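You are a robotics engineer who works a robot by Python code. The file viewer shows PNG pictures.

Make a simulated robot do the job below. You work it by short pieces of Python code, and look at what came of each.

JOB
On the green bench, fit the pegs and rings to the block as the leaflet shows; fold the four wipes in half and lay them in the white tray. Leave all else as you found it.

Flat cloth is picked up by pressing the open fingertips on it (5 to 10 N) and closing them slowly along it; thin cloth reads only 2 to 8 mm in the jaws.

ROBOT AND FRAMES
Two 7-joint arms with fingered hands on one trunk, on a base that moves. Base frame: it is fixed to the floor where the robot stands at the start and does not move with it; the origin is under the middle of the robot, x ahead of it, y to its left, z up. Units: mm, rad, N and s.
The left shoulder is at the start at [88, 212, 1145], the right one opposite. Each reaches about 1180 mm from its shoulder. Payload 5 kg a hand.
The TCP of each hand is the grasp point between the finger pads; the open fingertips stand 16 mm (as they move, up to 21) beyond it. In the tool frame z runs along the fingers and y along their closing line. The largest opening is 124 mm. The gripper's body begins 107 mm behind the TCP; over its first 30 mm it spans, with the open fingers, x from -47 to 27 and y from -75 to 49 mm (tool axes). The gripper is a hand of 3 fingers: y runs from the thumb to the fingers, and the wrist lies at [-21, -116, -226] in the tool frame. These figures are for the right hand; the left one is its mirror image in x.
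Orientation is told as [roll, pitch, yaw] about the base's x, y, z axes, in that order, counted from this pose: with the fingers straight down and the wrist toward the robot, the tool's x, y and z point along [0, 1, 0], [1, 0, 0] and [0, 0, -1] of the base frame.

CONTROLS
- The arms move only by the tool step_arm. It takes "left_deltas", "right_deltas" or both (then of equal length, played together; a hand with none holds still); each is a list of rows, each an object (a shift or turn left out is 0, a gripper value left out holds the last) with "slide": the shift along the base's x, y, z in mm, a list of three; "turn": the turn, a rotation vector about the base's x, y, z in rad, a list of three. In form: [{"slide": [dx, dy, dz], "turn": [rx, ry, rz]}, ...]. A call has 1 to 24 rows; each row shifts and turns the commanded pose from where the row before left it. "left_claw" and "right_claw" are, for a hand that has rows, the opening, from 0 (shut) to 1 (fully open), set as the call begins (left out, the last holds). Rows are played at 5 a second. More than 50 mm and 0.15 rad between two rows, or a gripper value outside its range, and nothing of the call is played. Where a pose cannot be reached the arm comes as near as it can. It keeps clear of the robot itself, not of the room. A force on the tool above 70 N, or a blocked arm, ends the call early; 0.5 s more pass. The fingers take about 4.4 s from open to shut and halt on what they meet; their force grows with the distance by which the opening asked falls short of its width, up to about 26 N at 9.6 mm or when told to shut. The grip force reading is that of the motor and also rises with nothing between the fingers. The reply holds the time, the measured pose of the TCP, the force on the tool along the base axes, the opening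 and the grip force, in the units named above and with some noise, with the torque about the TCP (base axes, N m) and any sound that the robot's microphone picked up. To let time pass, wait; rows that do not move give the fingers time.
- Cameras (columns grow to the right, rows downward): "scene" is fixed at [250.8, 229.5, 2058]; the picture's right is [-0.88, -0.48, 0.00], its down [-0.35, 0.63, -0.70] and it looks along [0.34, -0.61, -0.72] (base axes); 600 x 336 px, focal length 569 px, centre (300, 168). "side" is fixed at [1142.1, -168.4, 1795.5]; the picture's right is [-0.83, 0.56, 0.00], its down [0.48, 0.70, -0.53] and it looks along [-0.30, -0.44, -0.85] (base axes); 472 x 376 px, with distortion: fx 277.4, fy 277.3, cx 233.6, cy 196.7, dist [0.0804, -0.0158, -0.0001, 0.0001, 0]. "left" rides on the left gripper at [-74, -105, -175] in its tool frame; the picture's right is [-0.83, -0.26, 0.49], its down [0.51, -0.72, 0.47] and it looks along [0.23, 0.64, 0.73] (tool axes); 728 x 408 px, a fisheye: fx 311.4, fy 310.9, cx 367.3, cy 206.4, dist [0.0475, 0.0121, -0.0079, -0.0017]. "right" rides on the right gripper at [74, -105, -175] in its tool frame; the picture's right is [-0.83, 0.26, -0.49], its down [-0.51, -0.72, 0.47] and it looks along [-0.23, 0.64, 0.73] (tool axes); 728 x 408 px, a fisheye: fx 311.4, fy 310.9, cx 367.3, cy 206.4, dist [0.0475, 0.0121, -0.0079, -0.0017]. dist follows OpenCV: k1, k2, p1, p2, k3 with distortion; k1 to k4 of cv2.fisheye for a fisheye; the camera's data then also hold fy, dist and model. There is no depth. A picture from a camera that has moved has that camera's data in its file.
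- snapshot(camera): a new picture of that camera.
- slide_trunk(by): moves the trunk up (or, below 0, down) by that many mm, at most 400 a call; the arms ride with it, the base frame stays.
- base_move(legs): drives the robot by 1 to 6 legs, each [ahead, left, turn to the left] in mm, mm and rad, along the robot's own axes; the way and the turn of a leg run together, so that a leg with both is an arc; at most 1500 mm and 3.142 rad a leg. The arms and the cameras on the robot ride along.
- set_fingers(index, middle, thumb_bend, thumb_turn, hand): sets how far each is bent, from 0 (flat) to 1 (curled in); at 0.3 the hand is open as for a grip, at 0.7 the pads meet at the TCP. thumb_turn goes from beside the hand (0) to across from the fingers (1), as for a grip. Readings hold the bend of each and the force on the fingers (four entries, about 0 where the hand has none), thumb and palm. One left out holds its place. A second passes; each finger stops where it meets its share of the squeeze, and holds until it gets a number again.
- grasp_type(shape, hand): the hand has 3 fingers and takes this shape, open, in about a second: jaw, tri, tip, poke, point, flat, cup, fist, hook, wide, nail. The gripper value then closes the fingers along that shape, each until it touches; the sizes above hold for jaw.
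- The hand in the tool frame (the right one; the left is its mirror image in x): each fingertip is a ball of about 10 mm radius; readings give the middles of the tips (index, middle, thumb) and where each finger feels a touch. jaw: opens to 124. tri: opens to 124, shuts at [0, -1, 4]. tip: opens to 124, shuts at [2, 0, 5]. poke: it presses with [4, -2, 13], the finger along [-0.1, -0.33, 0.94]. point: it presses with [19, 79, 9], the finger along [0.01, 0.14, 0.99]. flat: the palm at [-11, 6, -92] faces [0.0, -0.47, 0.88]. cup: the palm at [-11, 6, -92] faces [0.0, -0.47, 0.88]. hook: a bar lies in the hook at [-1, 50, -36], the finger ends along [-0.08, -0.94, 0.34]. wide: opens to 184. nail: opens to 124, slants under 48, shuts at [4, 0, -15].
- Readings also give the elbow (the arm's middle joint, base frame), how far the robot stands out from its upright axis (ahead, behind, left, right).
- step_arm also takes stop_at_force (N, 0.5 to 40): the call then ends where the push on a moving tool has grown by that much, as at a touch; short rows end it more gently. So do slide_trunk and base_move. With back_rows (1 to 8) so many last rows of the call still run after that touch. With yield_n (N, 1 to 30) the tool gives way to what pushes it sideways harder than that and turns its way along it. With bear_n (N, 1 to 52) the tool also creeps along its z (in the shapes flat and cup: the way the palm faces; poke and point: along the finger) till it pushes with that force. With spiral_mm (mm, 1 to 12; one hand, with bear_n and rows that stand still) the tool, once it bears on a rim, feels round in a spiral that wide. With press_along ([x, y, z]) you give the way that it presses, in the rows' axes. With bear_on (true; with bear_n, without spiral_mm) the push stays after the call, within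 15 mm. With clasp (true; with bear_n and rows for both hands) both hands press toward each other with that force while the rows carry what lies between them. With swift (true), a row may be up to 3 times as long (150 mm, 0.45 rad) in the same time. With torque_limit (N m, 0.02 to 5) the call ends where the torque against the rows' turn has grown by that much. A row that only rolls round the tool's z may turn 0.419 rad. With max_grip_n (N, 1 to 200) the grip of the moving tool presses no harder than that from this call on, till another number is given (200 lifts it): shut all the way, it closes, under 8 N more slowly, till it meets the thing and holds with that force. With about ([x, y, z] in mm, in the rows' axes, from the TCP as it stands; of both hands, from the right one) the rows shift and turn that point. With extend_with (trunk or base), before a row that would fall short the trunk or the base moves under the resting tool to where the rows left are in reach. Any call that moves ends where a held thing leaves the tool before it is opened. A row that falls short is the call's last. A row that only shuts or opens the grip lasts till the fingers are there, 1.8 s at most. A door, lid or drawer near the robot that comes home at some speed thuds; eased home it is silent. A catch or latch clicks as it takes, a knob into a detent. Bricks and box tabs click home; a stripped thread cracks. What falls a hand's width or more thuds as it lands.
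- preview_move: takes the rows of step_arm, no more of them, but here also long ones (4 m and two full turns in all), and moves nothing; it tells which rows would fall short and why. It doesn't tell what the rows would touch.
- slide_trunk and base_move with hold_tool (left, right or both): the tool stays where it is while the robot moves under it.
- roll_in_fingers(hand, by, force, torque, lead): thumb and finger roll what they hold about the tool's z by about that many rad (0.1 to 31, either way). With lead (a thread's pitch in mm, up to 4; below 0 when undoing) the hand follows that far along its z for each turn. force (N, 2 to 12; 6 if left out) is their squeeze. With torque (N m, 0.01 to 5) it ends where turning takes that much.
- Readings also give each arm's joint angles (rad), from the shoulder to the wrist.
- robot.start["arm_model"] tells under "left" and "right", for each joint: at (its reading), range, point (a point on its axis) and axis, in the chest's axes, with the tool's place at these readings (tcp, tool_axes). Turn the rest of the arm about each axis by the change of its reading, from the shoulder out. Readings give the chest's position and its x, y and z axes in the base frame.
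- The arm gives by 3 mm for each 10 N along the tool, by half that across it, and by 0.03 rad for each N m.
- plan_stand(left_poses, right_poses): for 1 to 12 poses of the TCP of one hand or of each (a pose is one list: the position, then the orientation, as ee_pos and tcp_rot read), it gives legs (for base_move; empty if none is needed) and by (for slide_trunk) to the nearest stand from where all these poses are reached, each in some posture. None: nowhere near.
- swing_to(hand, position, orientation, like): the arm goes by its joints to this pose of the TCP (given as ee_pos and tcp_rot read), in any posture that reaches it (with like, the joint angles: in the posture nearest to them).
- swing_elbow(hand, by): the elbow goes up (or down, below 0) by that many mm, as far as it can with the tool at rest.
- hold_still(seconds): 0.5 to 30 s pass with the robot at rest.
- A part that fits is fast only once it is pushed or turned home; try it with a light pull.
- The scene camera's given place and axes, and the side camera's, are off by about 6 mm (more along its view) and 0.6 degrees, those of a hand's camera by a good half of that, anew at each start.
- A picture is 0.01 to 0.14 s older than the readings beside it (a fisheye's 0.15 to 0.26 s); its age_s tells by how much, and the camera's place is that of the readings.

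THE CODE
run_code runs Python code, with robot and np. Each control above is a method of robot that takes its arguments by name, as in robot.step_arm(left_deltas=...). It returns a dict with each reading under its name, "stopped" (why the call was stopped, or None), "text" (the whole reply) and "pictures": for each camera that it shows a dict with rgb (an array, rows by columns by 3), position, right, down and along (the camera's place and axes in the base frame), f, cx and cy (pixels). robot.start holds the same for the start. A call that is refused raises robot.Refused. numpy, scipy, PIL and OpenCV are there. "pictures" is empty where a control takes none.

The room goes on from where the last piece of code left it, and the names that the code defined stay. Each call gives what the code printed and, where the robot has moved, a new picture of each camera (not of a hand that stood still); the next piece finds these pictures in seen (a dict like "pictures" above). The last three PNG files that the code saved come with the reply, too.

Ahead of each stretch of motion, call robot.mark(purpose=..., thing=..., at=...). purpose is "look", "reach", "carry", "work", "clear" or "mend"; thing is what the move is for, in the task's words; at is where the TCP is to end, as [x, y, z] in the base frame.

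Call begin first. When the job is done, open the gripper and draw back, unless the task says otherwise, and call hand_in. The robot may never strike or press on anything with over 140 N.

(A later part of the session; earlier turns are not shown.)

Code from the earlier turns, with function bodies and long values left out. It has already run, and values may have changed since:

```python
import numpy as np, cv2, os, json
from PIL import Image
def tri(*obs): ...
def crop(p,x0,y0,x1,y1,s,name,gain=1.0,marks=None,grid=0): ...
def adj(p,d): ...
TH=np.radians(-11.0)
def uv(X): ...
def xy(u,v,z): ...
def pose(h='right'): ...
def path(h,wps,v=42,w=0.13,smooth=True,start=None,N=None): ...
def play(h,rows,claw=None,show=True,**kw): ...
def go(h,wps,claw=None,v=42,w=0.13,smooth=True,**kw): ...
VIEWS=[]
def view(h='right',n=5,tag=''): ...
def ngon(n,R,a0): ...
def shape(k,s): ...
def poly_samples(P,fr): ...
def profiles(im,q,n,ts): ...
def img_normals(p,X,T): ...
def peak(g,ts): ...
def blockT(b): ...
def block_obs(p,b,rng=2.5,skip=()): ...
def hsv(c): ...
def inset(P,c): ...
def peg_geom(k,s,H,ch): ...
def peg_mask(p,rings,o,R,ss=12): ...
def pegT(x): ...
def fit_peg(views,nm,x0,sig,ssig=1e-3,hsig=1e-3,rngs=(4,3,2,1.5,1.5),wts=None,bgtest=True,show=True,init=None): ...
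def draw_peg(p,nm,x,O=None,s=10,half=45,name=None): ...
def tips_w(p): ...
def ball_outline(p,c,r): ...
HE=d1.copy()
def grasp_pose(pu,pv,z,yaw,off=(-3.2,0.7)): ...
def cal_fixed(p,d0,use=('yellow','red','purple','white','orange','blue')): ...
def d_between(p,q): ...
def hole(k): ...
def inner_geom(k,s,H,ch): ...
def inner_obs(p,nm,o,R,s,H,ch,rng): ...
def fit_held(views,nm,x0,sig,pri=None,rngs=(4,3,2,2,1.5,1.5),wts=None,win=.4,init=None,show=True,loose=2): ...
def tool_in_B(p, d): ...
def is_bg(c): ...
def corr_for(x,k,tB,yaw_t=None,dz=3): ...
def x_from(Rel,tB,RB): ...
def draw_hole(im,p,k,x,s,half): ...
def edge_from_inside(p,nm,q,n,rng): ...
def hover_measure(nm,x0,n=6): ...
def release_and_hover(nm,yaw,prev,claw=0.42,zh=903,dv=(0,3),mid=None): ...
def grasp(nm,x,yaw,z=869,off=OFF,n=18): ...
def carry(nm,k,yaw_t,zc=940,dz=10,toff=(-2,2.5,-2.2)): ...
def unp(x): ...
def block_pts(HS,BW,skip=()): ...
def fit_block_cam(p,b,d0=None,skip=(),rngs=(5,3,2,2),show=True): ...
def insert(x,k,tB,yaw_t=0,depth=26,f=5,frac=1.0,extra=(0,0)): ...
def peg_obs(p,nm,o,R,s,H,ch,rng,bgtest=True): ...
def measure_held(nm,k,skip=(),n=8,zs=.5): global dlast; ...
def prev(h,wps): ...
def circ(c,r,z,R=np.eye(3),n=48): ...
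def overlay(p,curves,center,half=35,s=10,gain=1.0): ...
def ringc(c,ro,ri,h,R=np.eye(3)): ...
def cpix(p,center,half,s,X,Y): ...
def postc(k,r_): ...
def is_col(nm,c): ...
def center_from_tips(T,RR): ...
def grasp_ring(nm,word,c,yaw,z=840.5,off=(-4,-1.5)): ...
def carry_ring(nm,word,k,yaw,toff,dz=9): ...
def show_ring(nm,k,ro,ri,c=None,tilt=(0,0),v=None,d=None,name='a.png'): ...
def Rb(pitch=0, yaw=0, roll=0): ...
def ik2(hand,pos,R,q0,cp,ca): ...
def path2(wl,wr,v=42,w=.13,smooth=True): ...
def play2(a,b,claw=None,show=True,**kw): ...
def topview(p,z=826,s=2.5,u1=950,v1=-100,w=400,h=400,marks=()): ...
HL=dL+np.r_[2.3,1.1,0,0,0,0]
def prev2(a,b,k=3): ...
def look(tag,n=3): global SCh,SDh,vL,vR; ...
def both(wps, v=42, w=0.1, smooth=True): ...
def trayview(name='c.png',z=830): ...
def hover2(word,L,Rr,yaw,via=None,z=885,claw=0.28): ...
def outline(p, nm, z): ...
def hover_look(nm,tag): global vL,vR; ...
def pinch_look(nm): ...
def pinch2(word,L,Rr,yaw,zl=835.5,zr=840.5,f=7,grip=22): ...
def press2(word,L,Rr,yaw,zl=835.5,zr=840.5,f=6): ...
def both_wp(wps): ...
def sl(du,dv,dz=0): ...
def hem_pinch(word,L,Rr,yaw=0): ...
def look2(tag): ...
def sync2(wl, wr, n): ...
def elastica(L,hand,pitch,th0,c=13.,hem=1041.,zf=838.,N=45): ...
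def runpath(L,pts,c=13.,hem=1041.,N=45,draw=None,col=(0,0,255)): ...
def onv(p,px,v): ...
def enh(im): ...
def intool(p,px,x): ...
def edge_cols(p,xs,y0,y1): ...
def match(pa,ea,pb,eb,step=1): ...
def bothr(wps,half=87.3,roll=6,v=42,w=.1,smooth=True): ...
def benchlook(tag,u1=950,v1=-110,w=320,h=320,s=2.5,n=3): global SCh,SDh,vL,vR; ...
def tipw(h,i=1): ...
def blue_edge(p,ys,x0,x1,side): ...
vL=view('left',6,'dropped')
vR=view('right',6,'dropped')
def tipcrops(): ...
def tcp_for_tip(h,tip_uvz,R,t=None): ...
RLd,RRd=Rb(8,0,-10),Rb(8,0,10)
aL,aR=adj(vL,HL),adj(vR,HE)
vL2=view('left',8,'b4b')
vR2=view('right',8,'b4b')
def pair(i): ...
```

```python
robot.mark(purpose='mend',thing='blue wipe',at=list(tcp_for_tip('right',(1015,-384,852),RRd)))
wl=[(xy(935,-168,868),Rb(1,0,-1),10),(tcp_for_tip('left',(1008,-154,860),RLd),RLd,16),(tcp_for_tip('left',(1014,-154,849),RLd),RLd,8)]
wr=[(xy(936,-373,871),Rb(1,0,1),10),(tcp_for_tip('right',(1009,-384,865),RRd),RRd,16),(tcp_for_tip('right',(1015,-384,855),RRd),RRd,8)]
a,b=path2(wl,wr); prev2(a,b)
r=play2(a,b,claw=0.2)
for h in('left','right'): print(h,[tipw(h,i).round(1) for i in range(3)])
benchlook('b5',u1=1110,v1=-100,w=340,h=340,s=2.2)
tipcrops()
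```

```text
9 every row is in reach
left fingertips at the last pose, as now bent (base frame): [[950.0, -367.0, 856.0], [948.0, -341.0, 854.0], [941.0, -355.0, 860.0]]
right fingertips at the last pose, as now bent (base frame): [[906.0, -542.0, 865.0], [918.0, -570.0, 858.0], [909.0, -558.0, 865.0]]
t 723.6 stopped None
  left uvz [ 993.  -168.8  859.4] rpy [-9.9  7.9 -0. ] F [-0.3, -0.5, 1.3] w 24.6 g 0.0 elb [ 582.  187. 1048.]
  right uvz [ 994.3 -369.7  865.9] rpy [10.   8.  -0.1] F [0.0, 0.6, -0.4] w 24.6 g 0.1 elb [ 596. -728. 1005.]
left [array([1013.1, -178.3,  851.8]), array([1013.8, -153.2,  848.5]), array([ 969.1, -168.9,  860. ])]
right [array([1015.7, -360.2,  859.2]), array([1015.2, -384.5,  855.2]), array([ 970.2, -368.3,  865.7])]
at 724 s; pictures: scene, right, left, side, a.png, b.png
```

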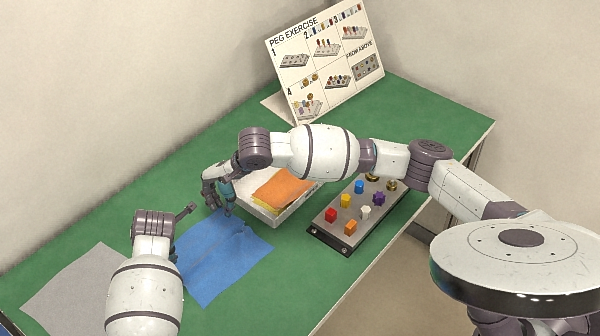

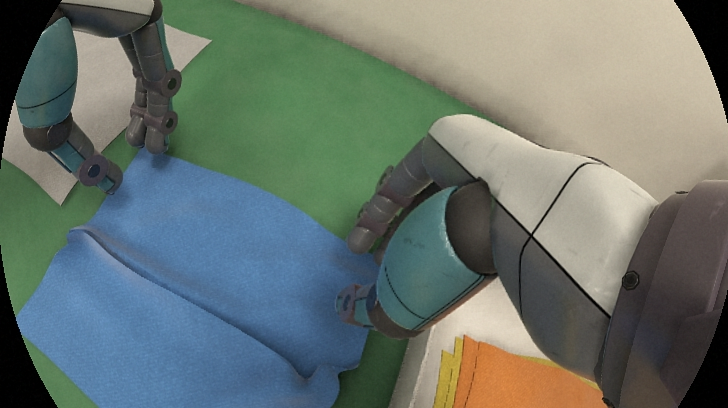

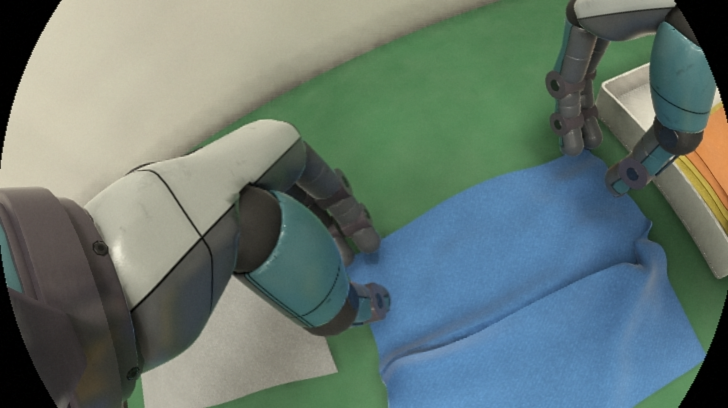

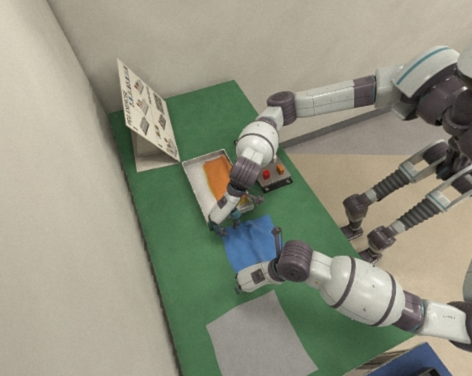

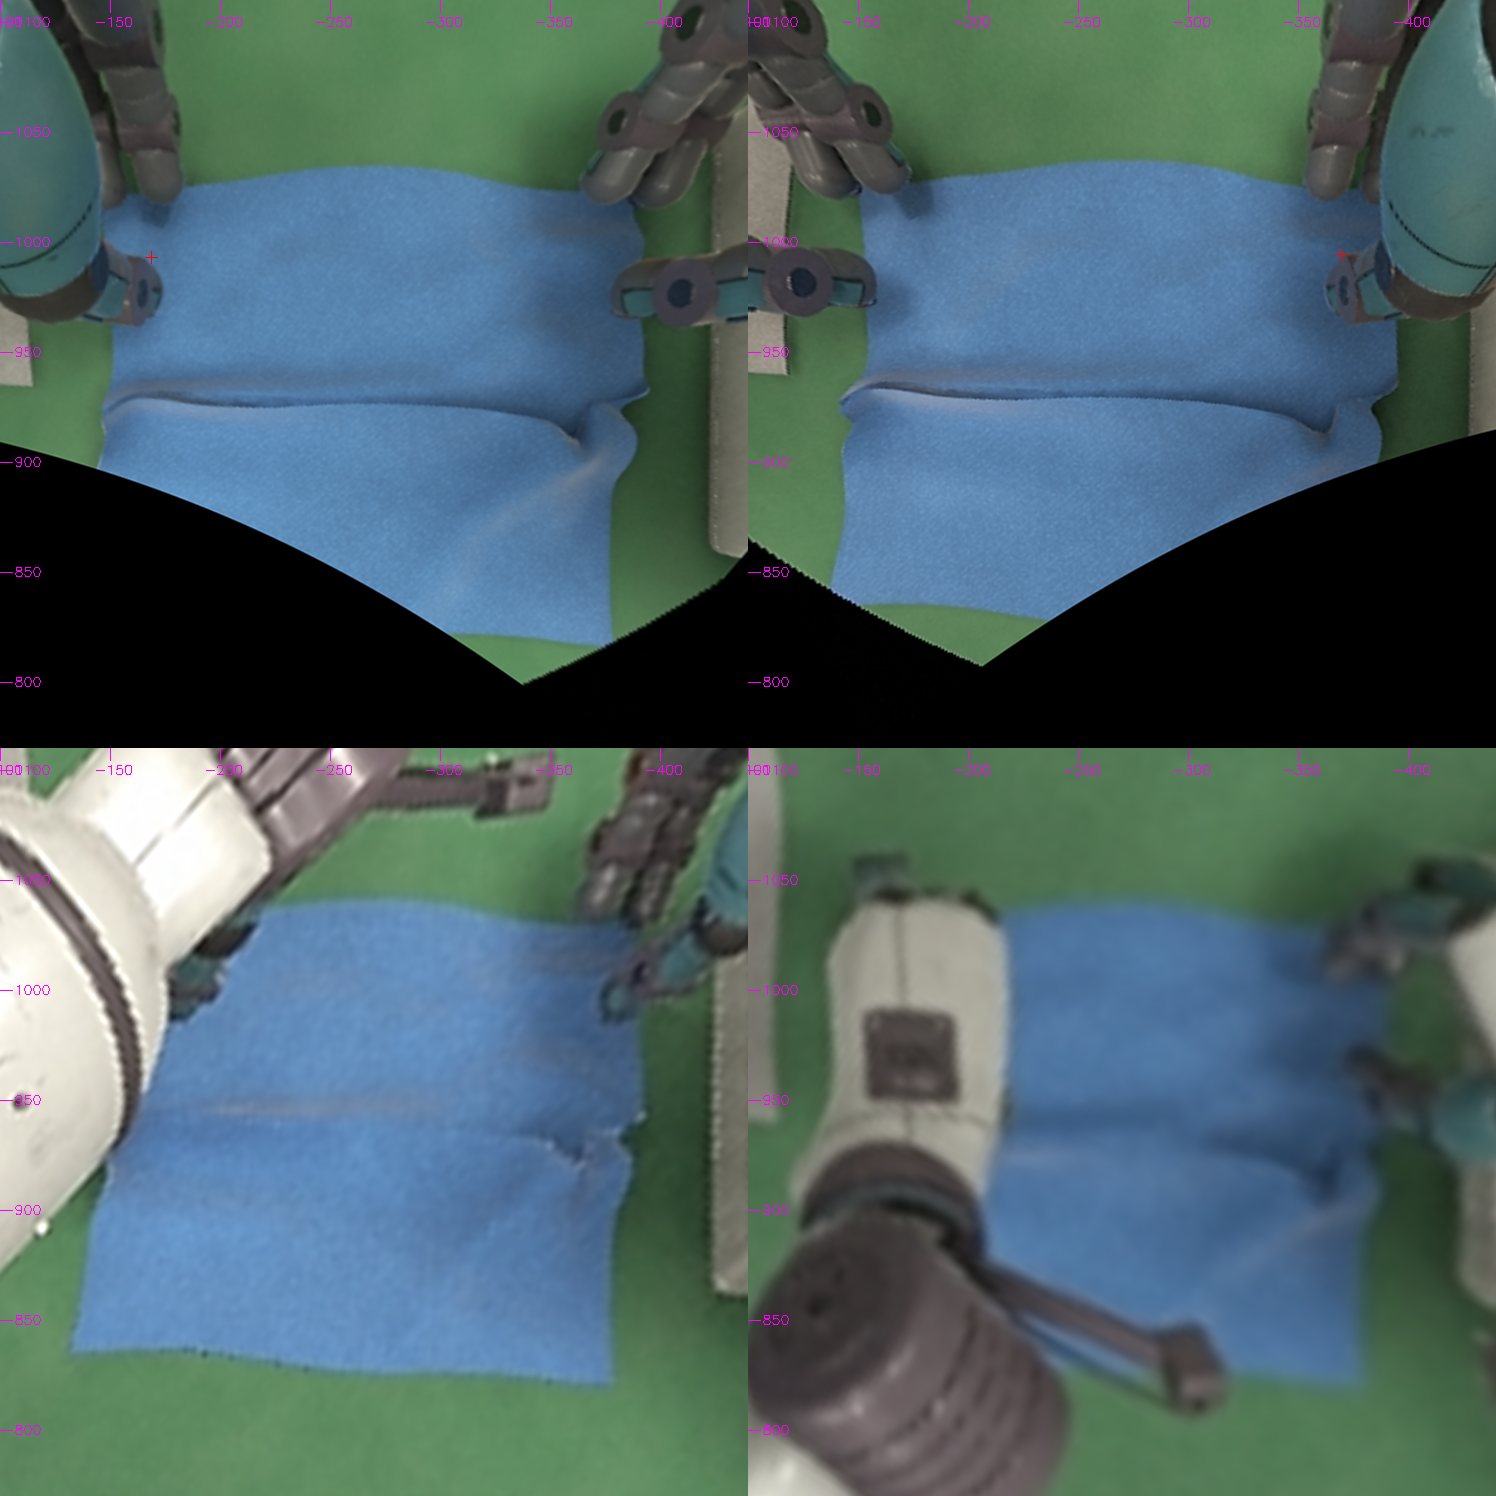

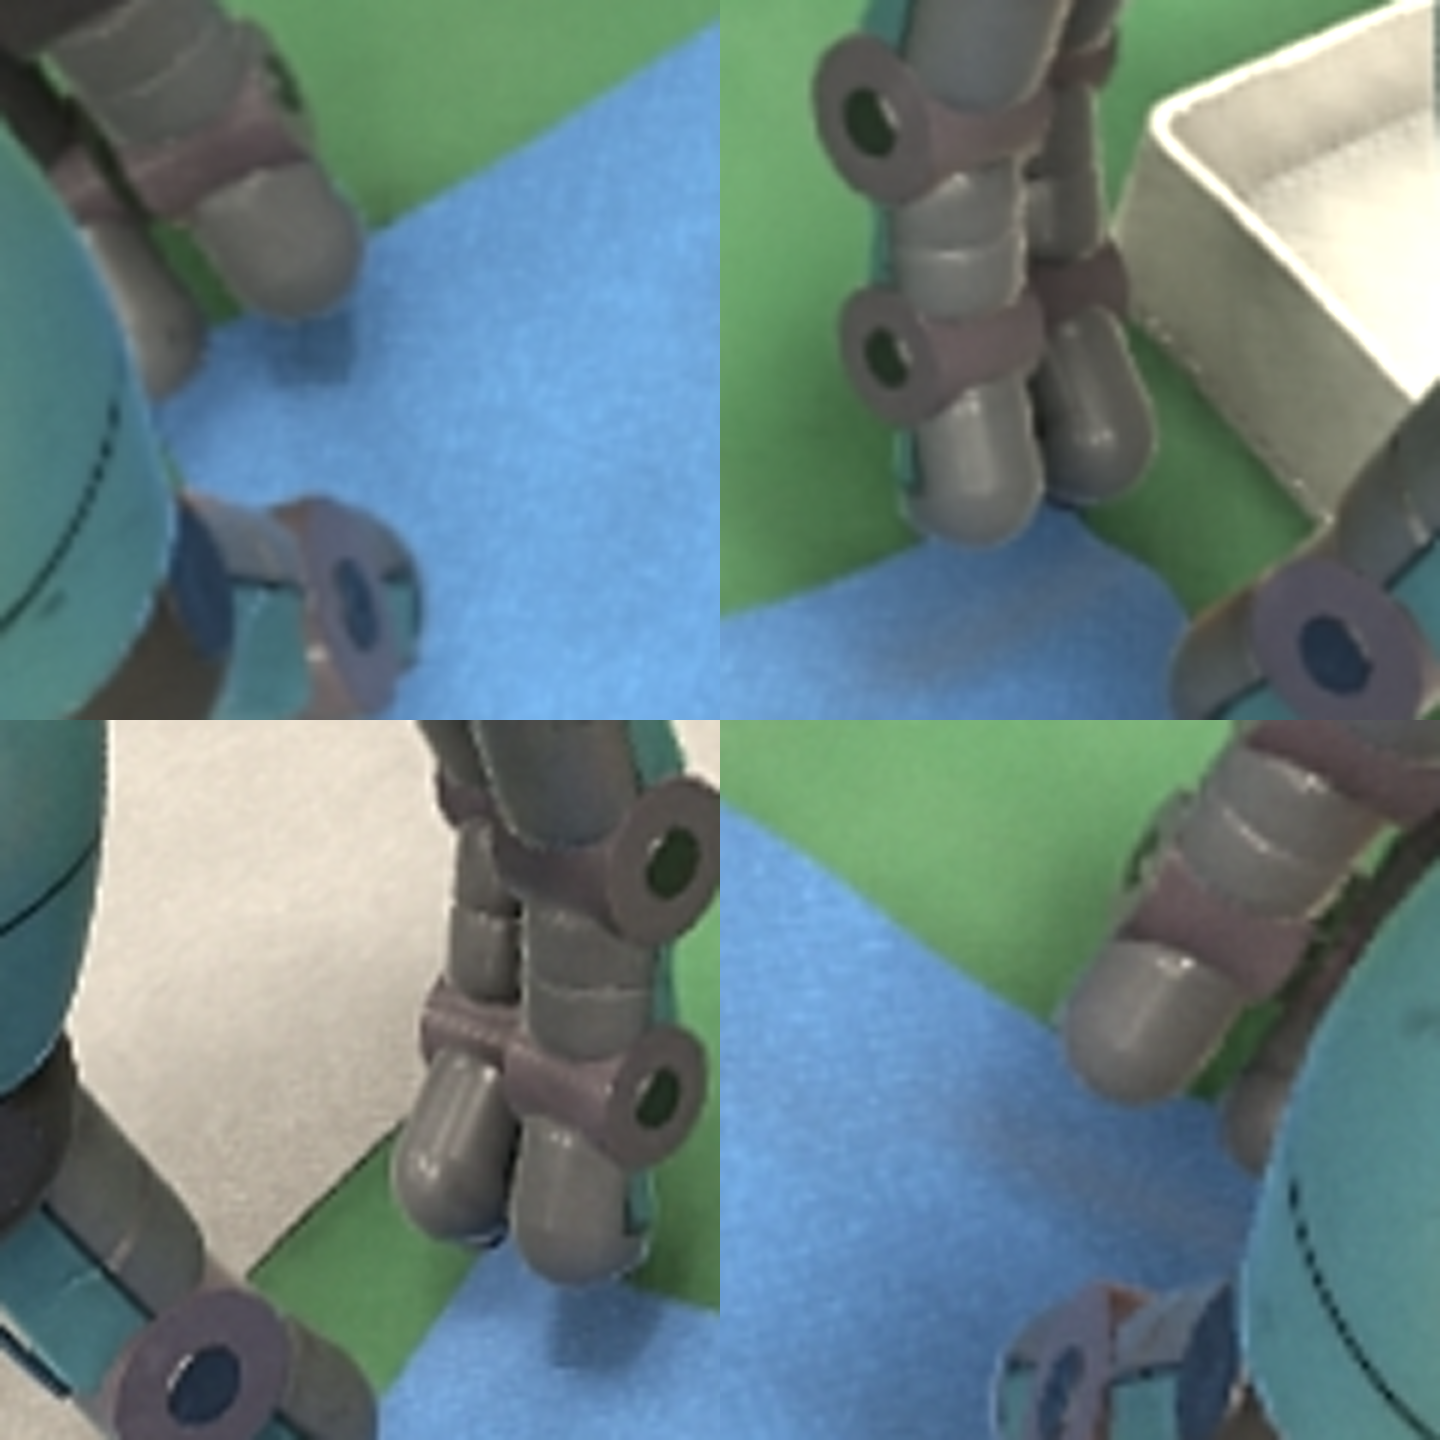

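```python
vL2=view('left',8,'b5b'); vR2=view('right',8,'b5b')
Image.fromarray(np.vstack([np.hstack([crop(vL2,355,320,445,408,9,None,gain=1.3,grid=20),crop(vR2,45,195,135,283,9,None,gain=1.3,grid=20)]),np.hstack([crop(vL2,600,205,690,293,9,None,gain=1.3,grid=20),crop(vR2,285,320,375,408,9,None,gain=1.3,grid=20)])])).save('a.png')
```

```text
at 724 s; pictures: a.png
```

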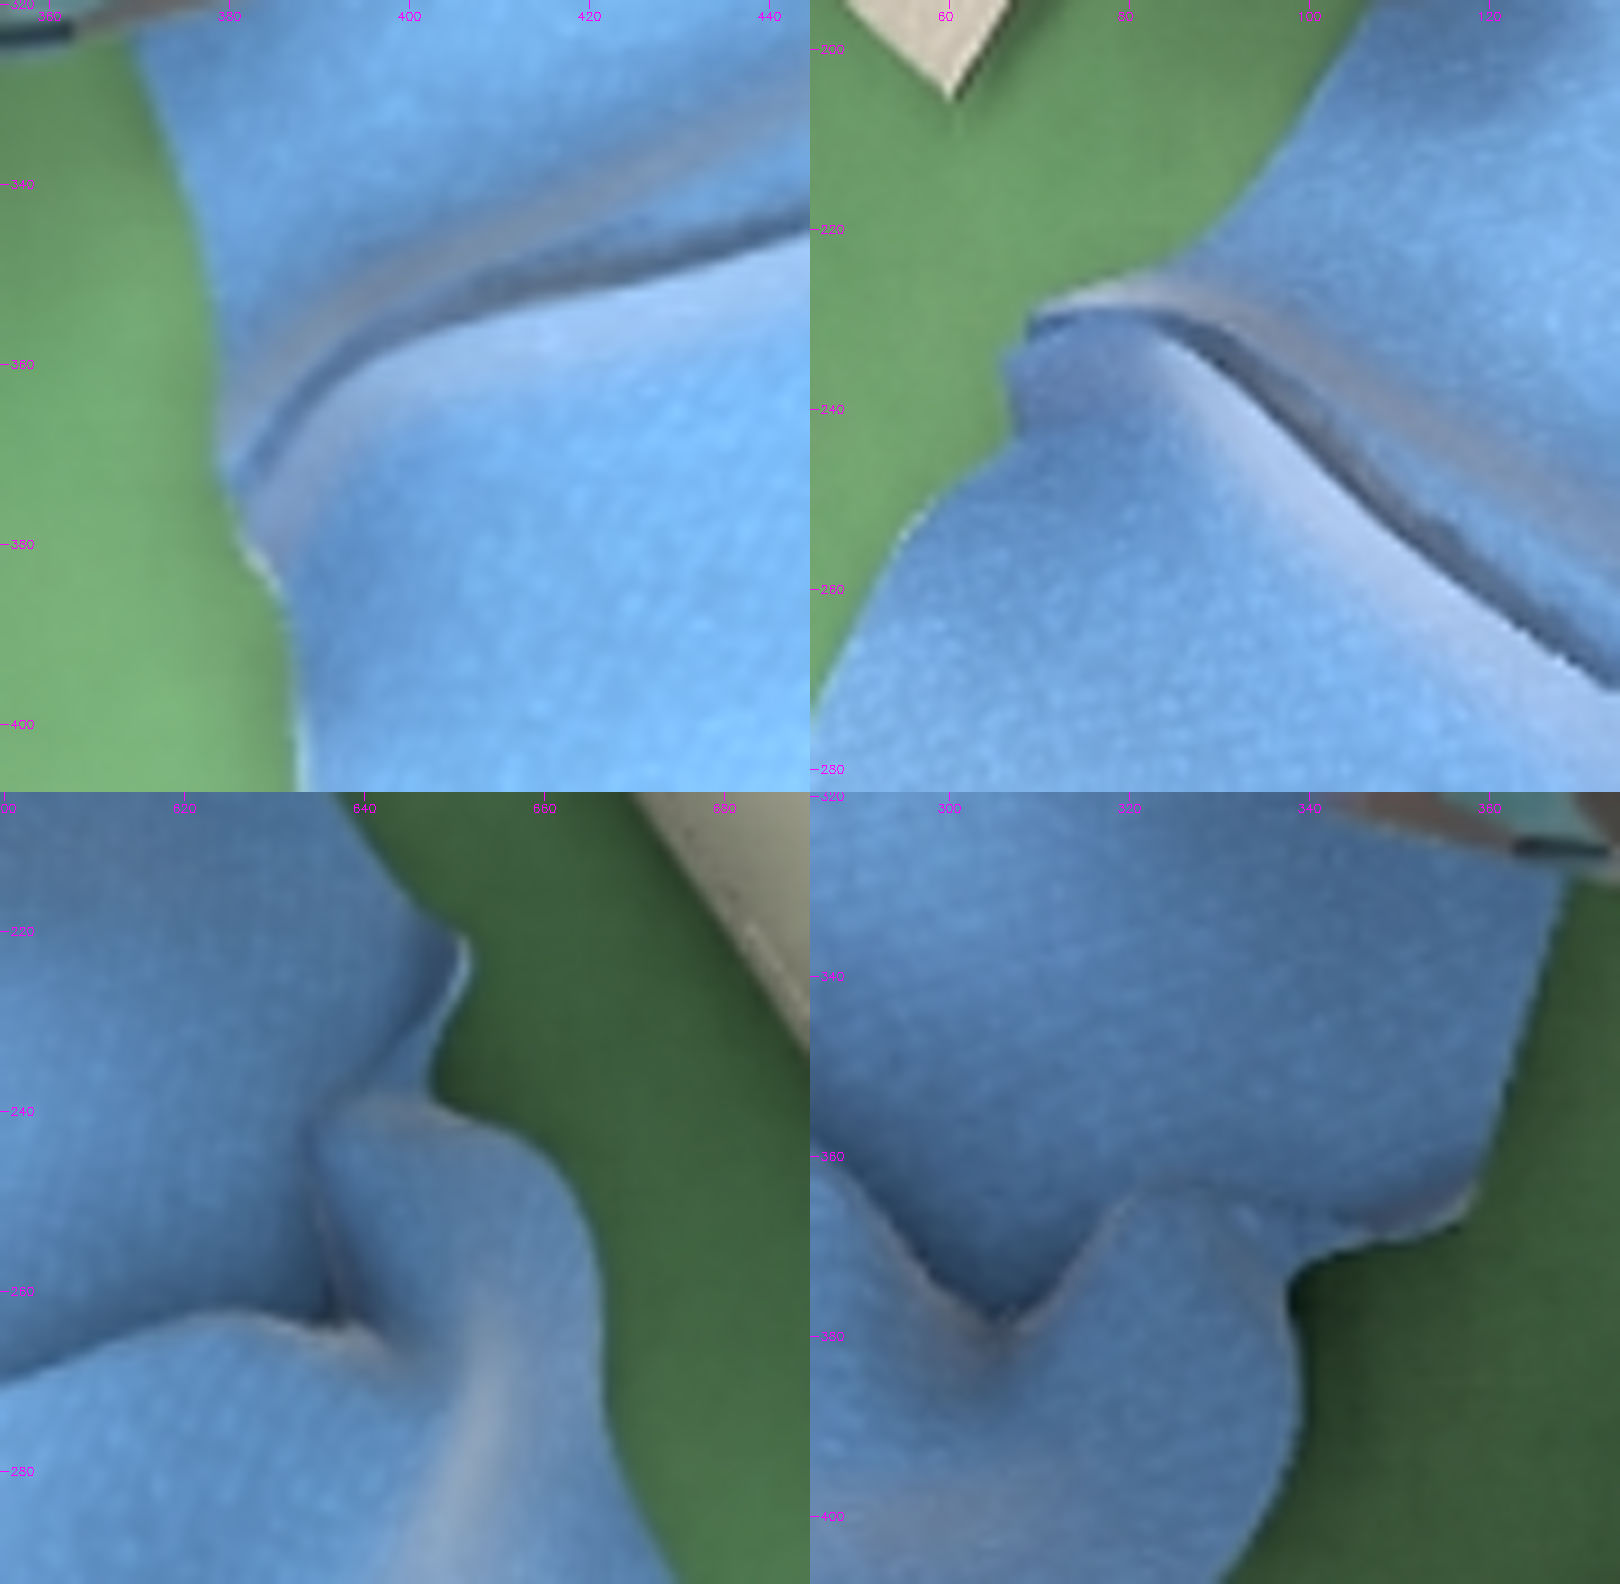

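```python
robot.mark(purpose='mend',thing='blue wipe',at=list(tcp_for_tip('right',(1100,-386,835),RRd)))
dl=np.array([1014.5,-155,833])-tipw('left'); dr=np.array([1016,-382.5,838])-tipw('right')
r=play2([dict(slide=sl(*(dl*f))) for f in(.4,.4,.2)],[dict(slide=sl(*(dr*f))) for f in(.4,.4,.2)],show=False)
r=play2([{}]*5,[{}]*5,bear_n=5,press_along=[0,0,-1])
print(tipw('left'),tipw('right'))
st=np.array([3,6,8,8,8,8,8,8,8,8,6,3.])
if min(r['left_contact_force'][2],r['right_contact_force'][2])>3:
    r=play2([dict(slide=sl(s*1.04,s*0.02)) for s in st],[dict(slide=sl(s*1.02,-s*0.03)) for s in st],bear_n=5,press_along=[0,0,-1])
print(tipw('left'),tipw('right'))
benchlook('b6',u1=1150,v1=-100,w=340,h=340,s=2.2)
```

```text
t 726.0 stopped None
  left uvz [ 994.4 -170.6  840.6] rpy [-9.9  7.8 -0. ] F [0.3, -1.0, 3.0] w 24.9 g 0.1 elb [ 581.  184. 1038.]
  right uvz [ 995.8 -367.1  844.8] rpy [ 9.9  7.7 -0.1] F [1.2, -0.1, 3.8] w 24.9 g 0.0 elb [ 593. -725.  994.]
[1015.604 -154.811  830.922] [1016.546 -382.354  834.697]
[1015.604 -154.811  830.922] [1016.546 -382.354  834.697]
at 726 s; pictures: scene, right, left, side, a.png
```

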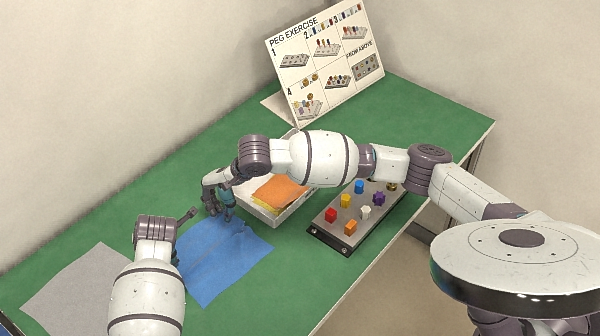

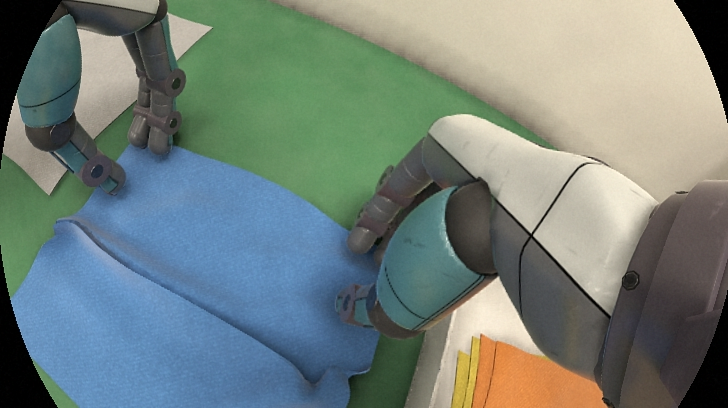

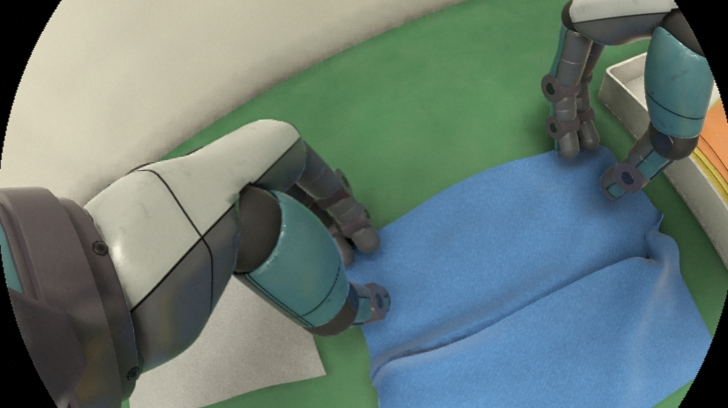

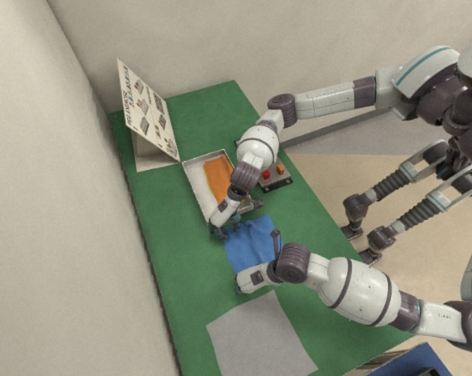

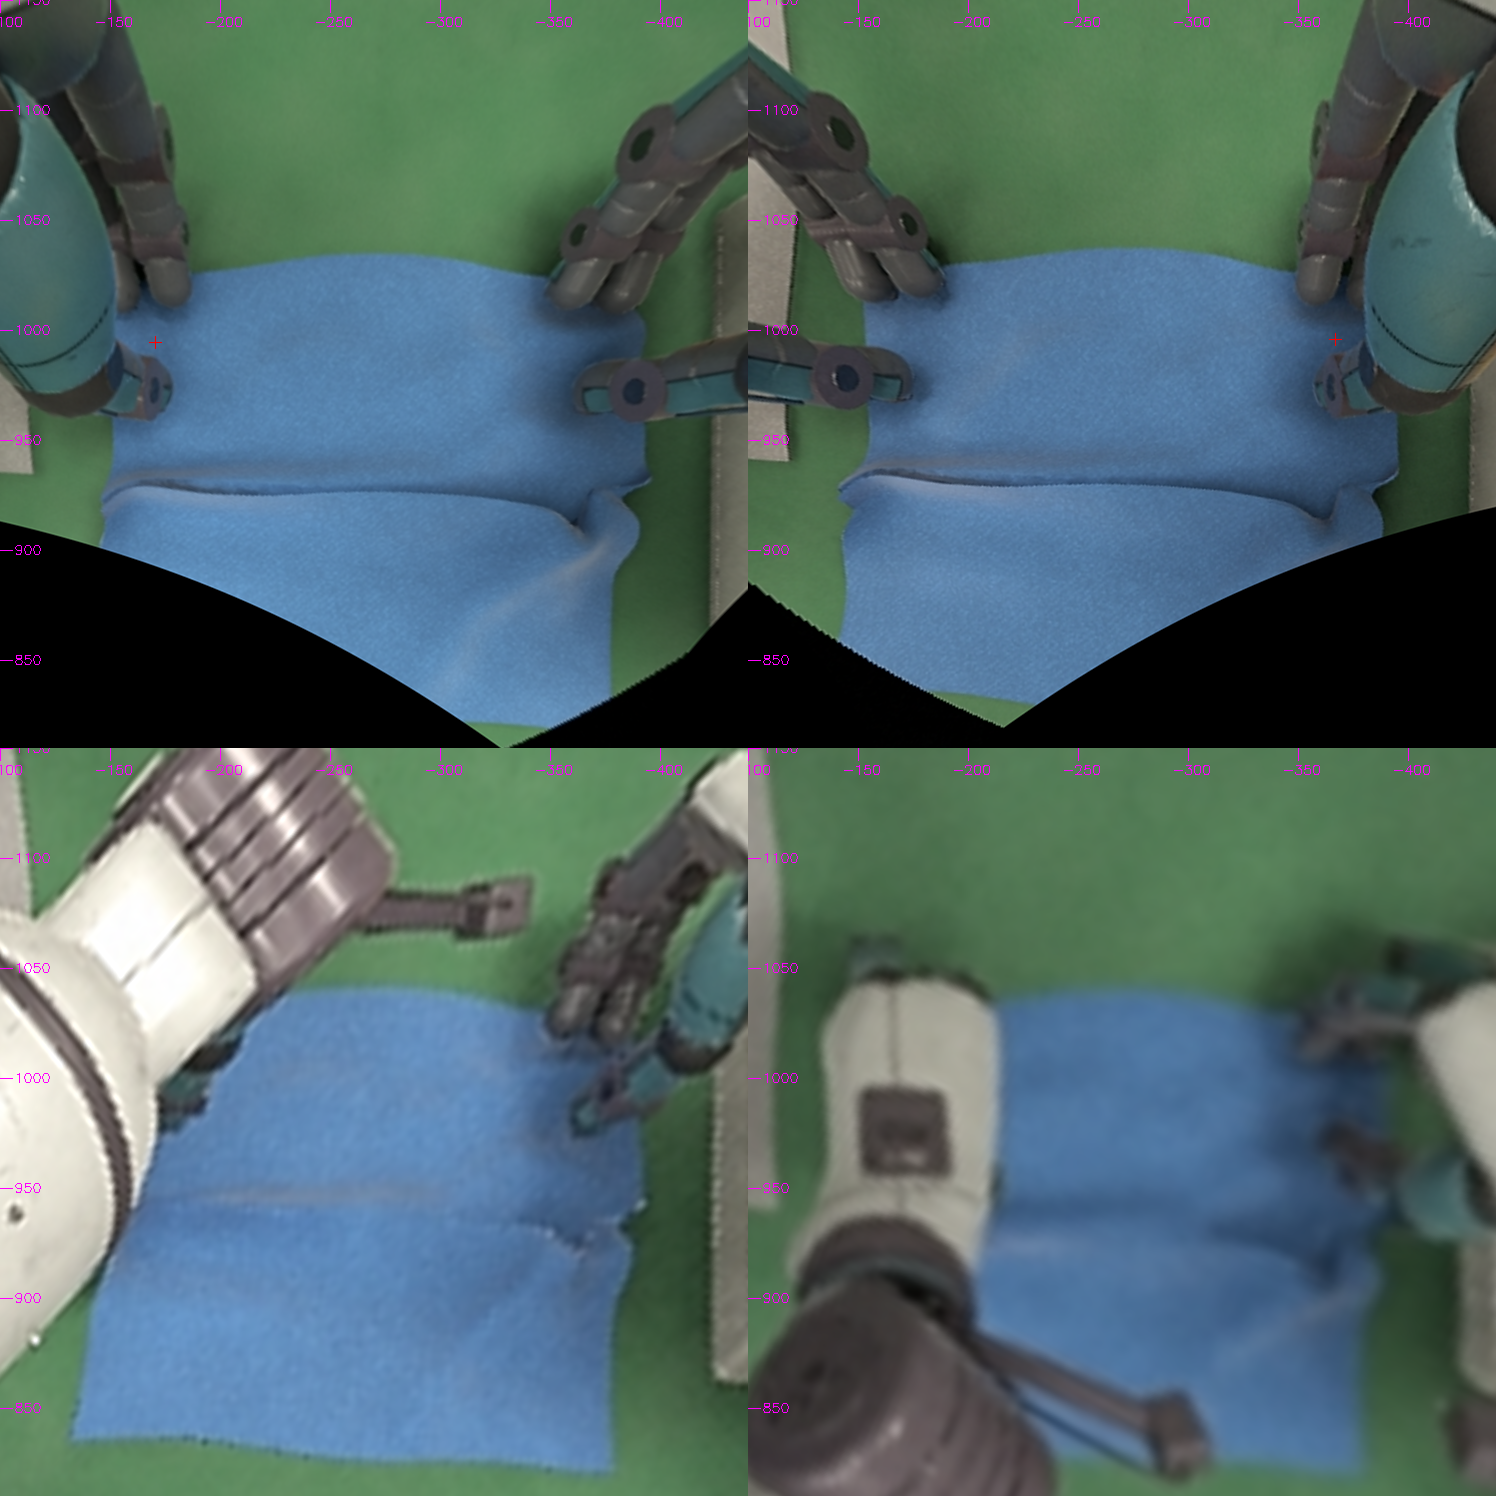

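```python
st=np.array([0,0,3,6,8,8,8,8,8,8,8,8,6,3.])
r=play2([dict(slide=sl(s*1.04,s*0.02)) for s in st],[dict(slide=sl(s*1.02,-s*0.03)) for s in st],bear_n=5.5,press_along=[0,0,-1])
print(tipw('left'),tipw('right'))
benchlook('b7',u1=1150,v1=-100,w=340,h=340,s=2.2)
```

```text
t 729.3 stopped None
  left uvz [1077.8 -169.2  840.7] rpy [-9.8  7.8  0.1] F [-3.3, 0.5, 5.6] w 24.6 g 0.0 elb [ 619.  122. 1042.]
  right uvz [1077.8 -369.2  846.2] rpy [10.   7.8 -0.2] F [-3.7, 0.5, 5.6] w 24.9 g 0.1 elb [ 626. -667. 1009.]
[1098.154 -154.759  830.489] [1100.584 -383.677  835.691]
at 729 s; pictures: scene, right, left, side, a.png
```

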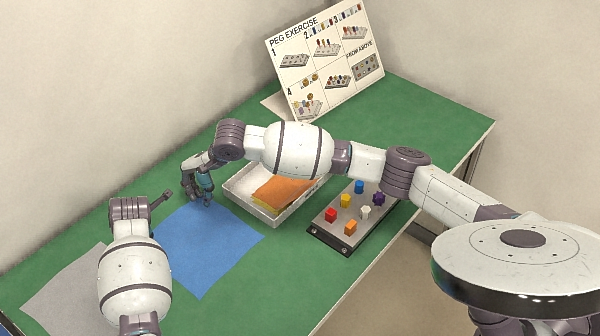

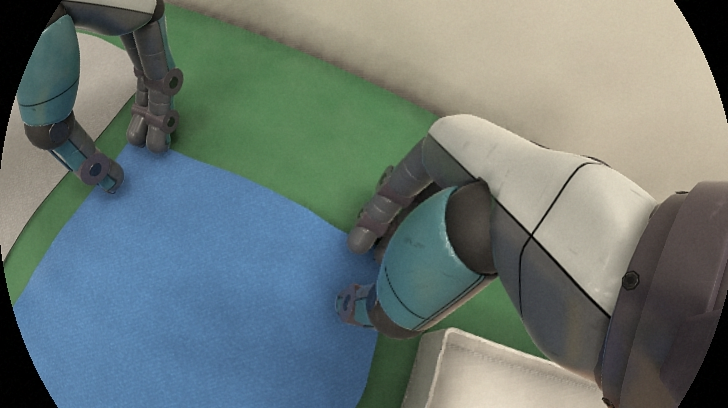

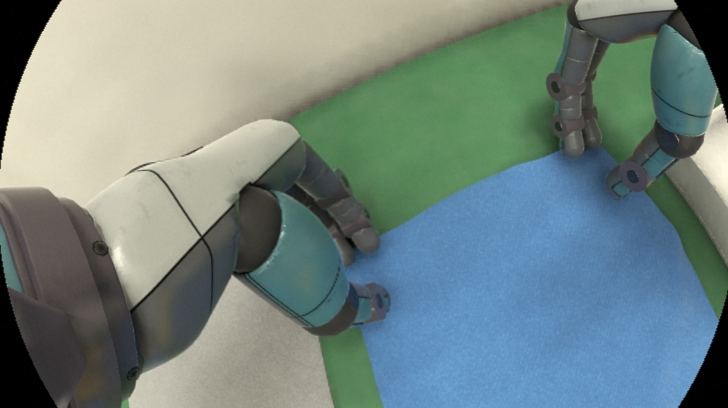

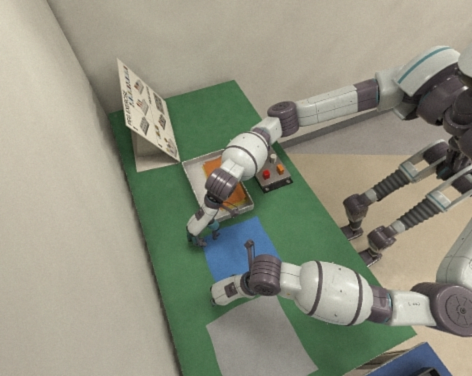

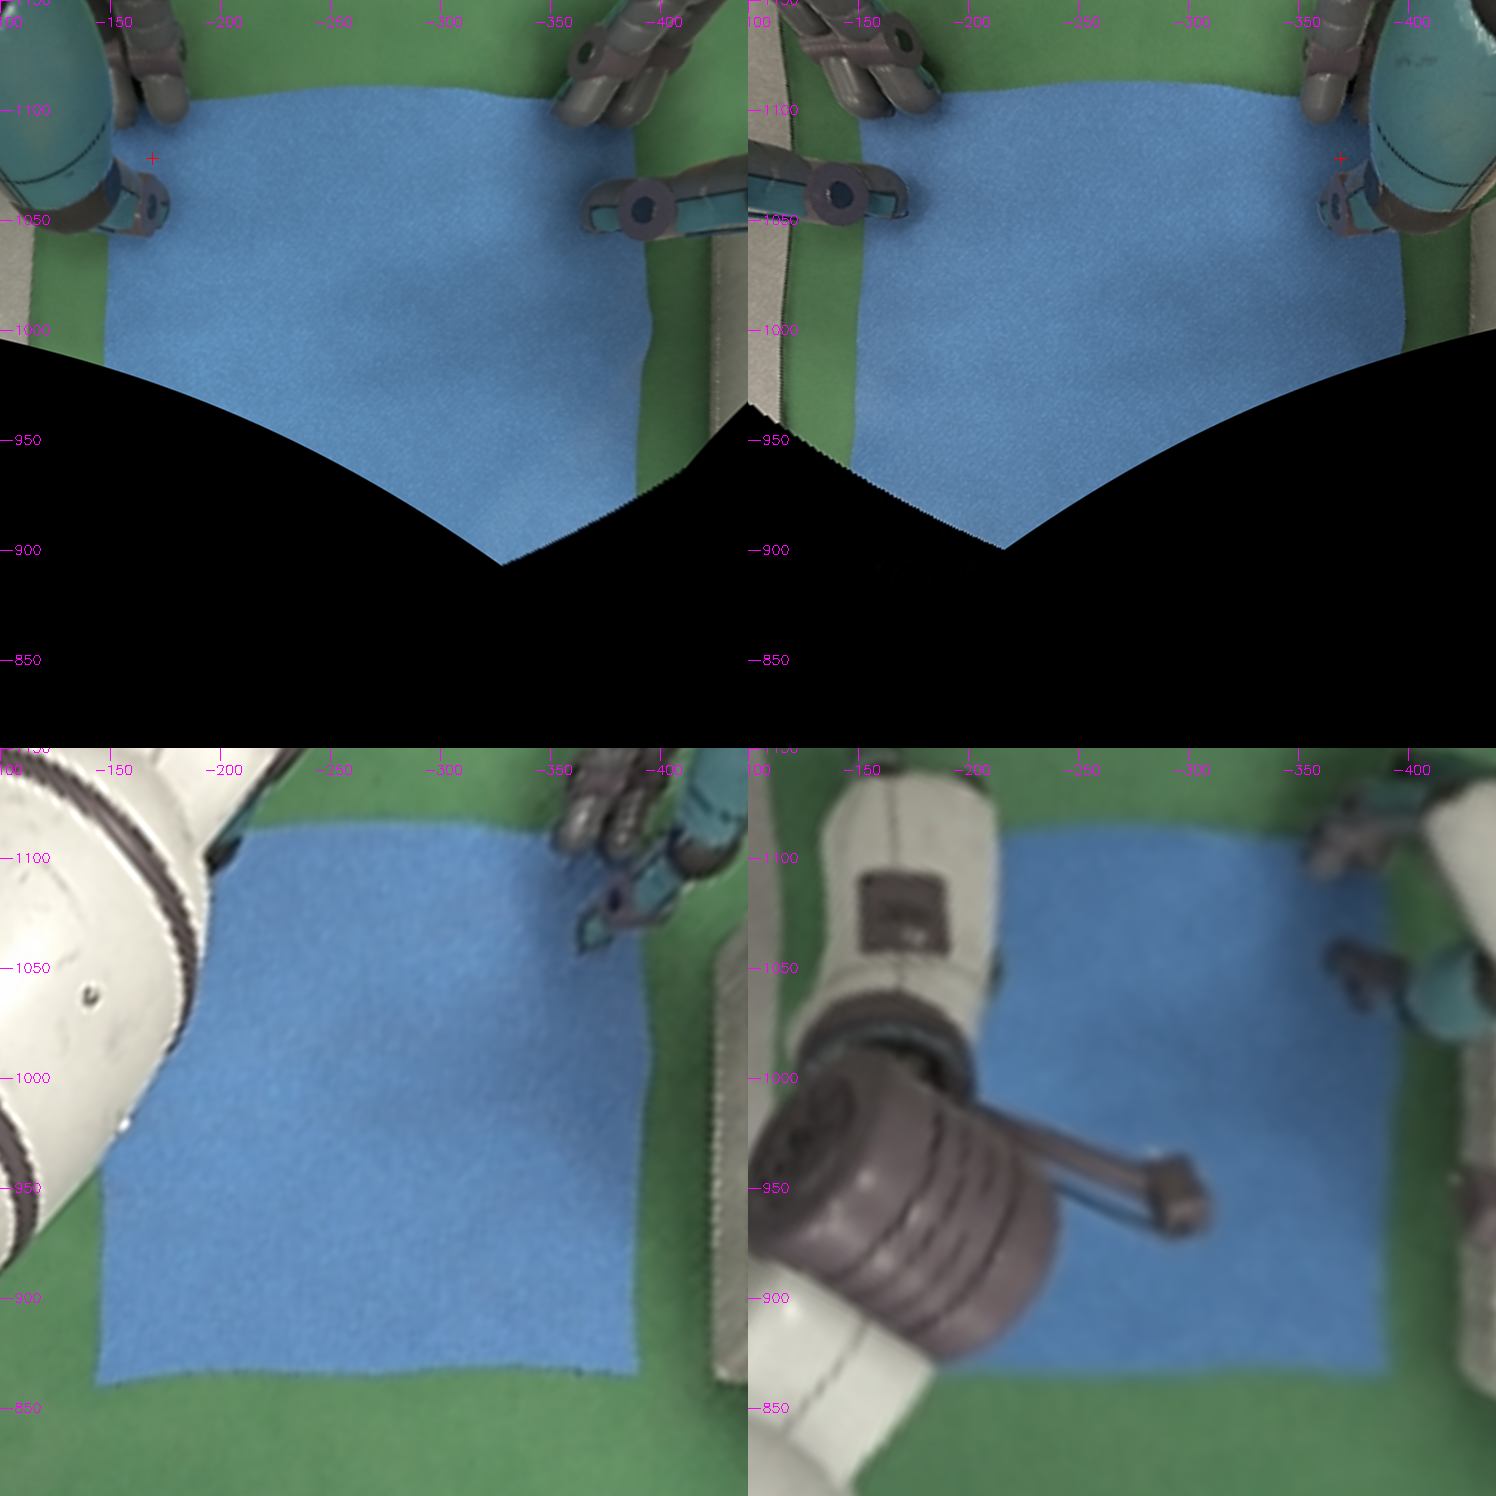

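```python
L=(980.5,-168); Rr=(983.5,-373)
robot.mark(purpose='reach',thing='blue wipe',at=list(xy(*Rr,841)))
r=play2([dict(slide=[0,0,z]) for z in (5,10)],[dict(slide=[0,0,z]) for z in (5,10)],show=False)
wl=[(xy(1065,-169,866),Rb(6,0,-8),20),(xy(992,-168,864),Rb(0),25),(xy(*L,852),Rb(0),12)]
wr=[(xy(1066,-370,870),Rb(6,0,8),20),(xy(995,-373,868),Rb(0),25),(xy(*Rr,856),Rb(0),12)]
a,b=path2(wl,wr); prev2(a,b)
r=play2(a,b,claw=0.13)
for h in('left','right'): print(h,[tipw(h,i).round(1) for i in range(3)])
benchlook('b8',u1=1150,v1=-100,w=340,h=340,s=2.2)
```

```text
8 every row is in reach
left fingertips at the last pose, as now bent (base frame): [[951.0, -364.0, 846.0], [956.0, -341.0, 847.0], [907.0, -347.0, 849.0]]
right fingertips at the last pose, as now bent (base frame): [[917.0, -551.0, 851.0], [914.0, -573.0, 851.0], [871.0, -550.0, 852.0]]
t 732.3 stopped None
  left uvz [ 981.  -167.9  851.8] rpy [-0.2  0.1 -0. ] F [0.3, -0.2, 1.8] w 15.6 g 0.0 elb [ 579.  191. 1043.]
  right uvz [ 983.2 -373.7  855.6] rpy [ 0.  -0.1  0.3] F [0.0, 0.0, 0.1] w 15.3 g 0.1 elb [ 592. -733.  998.]
left [array([ 999.2, -176.2,  846.9]), array([ 998.4, -153. ,  845.8]), array([ 962.3, -167.8,  848.7])]
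right [array([1001.3, -365.2,  850.7]), array([1001.5, -388.6,  850.9]), array([ 965. , -372.9,  851.9])]
at 732 s; pictures: scene, right, left, side, a.png
```

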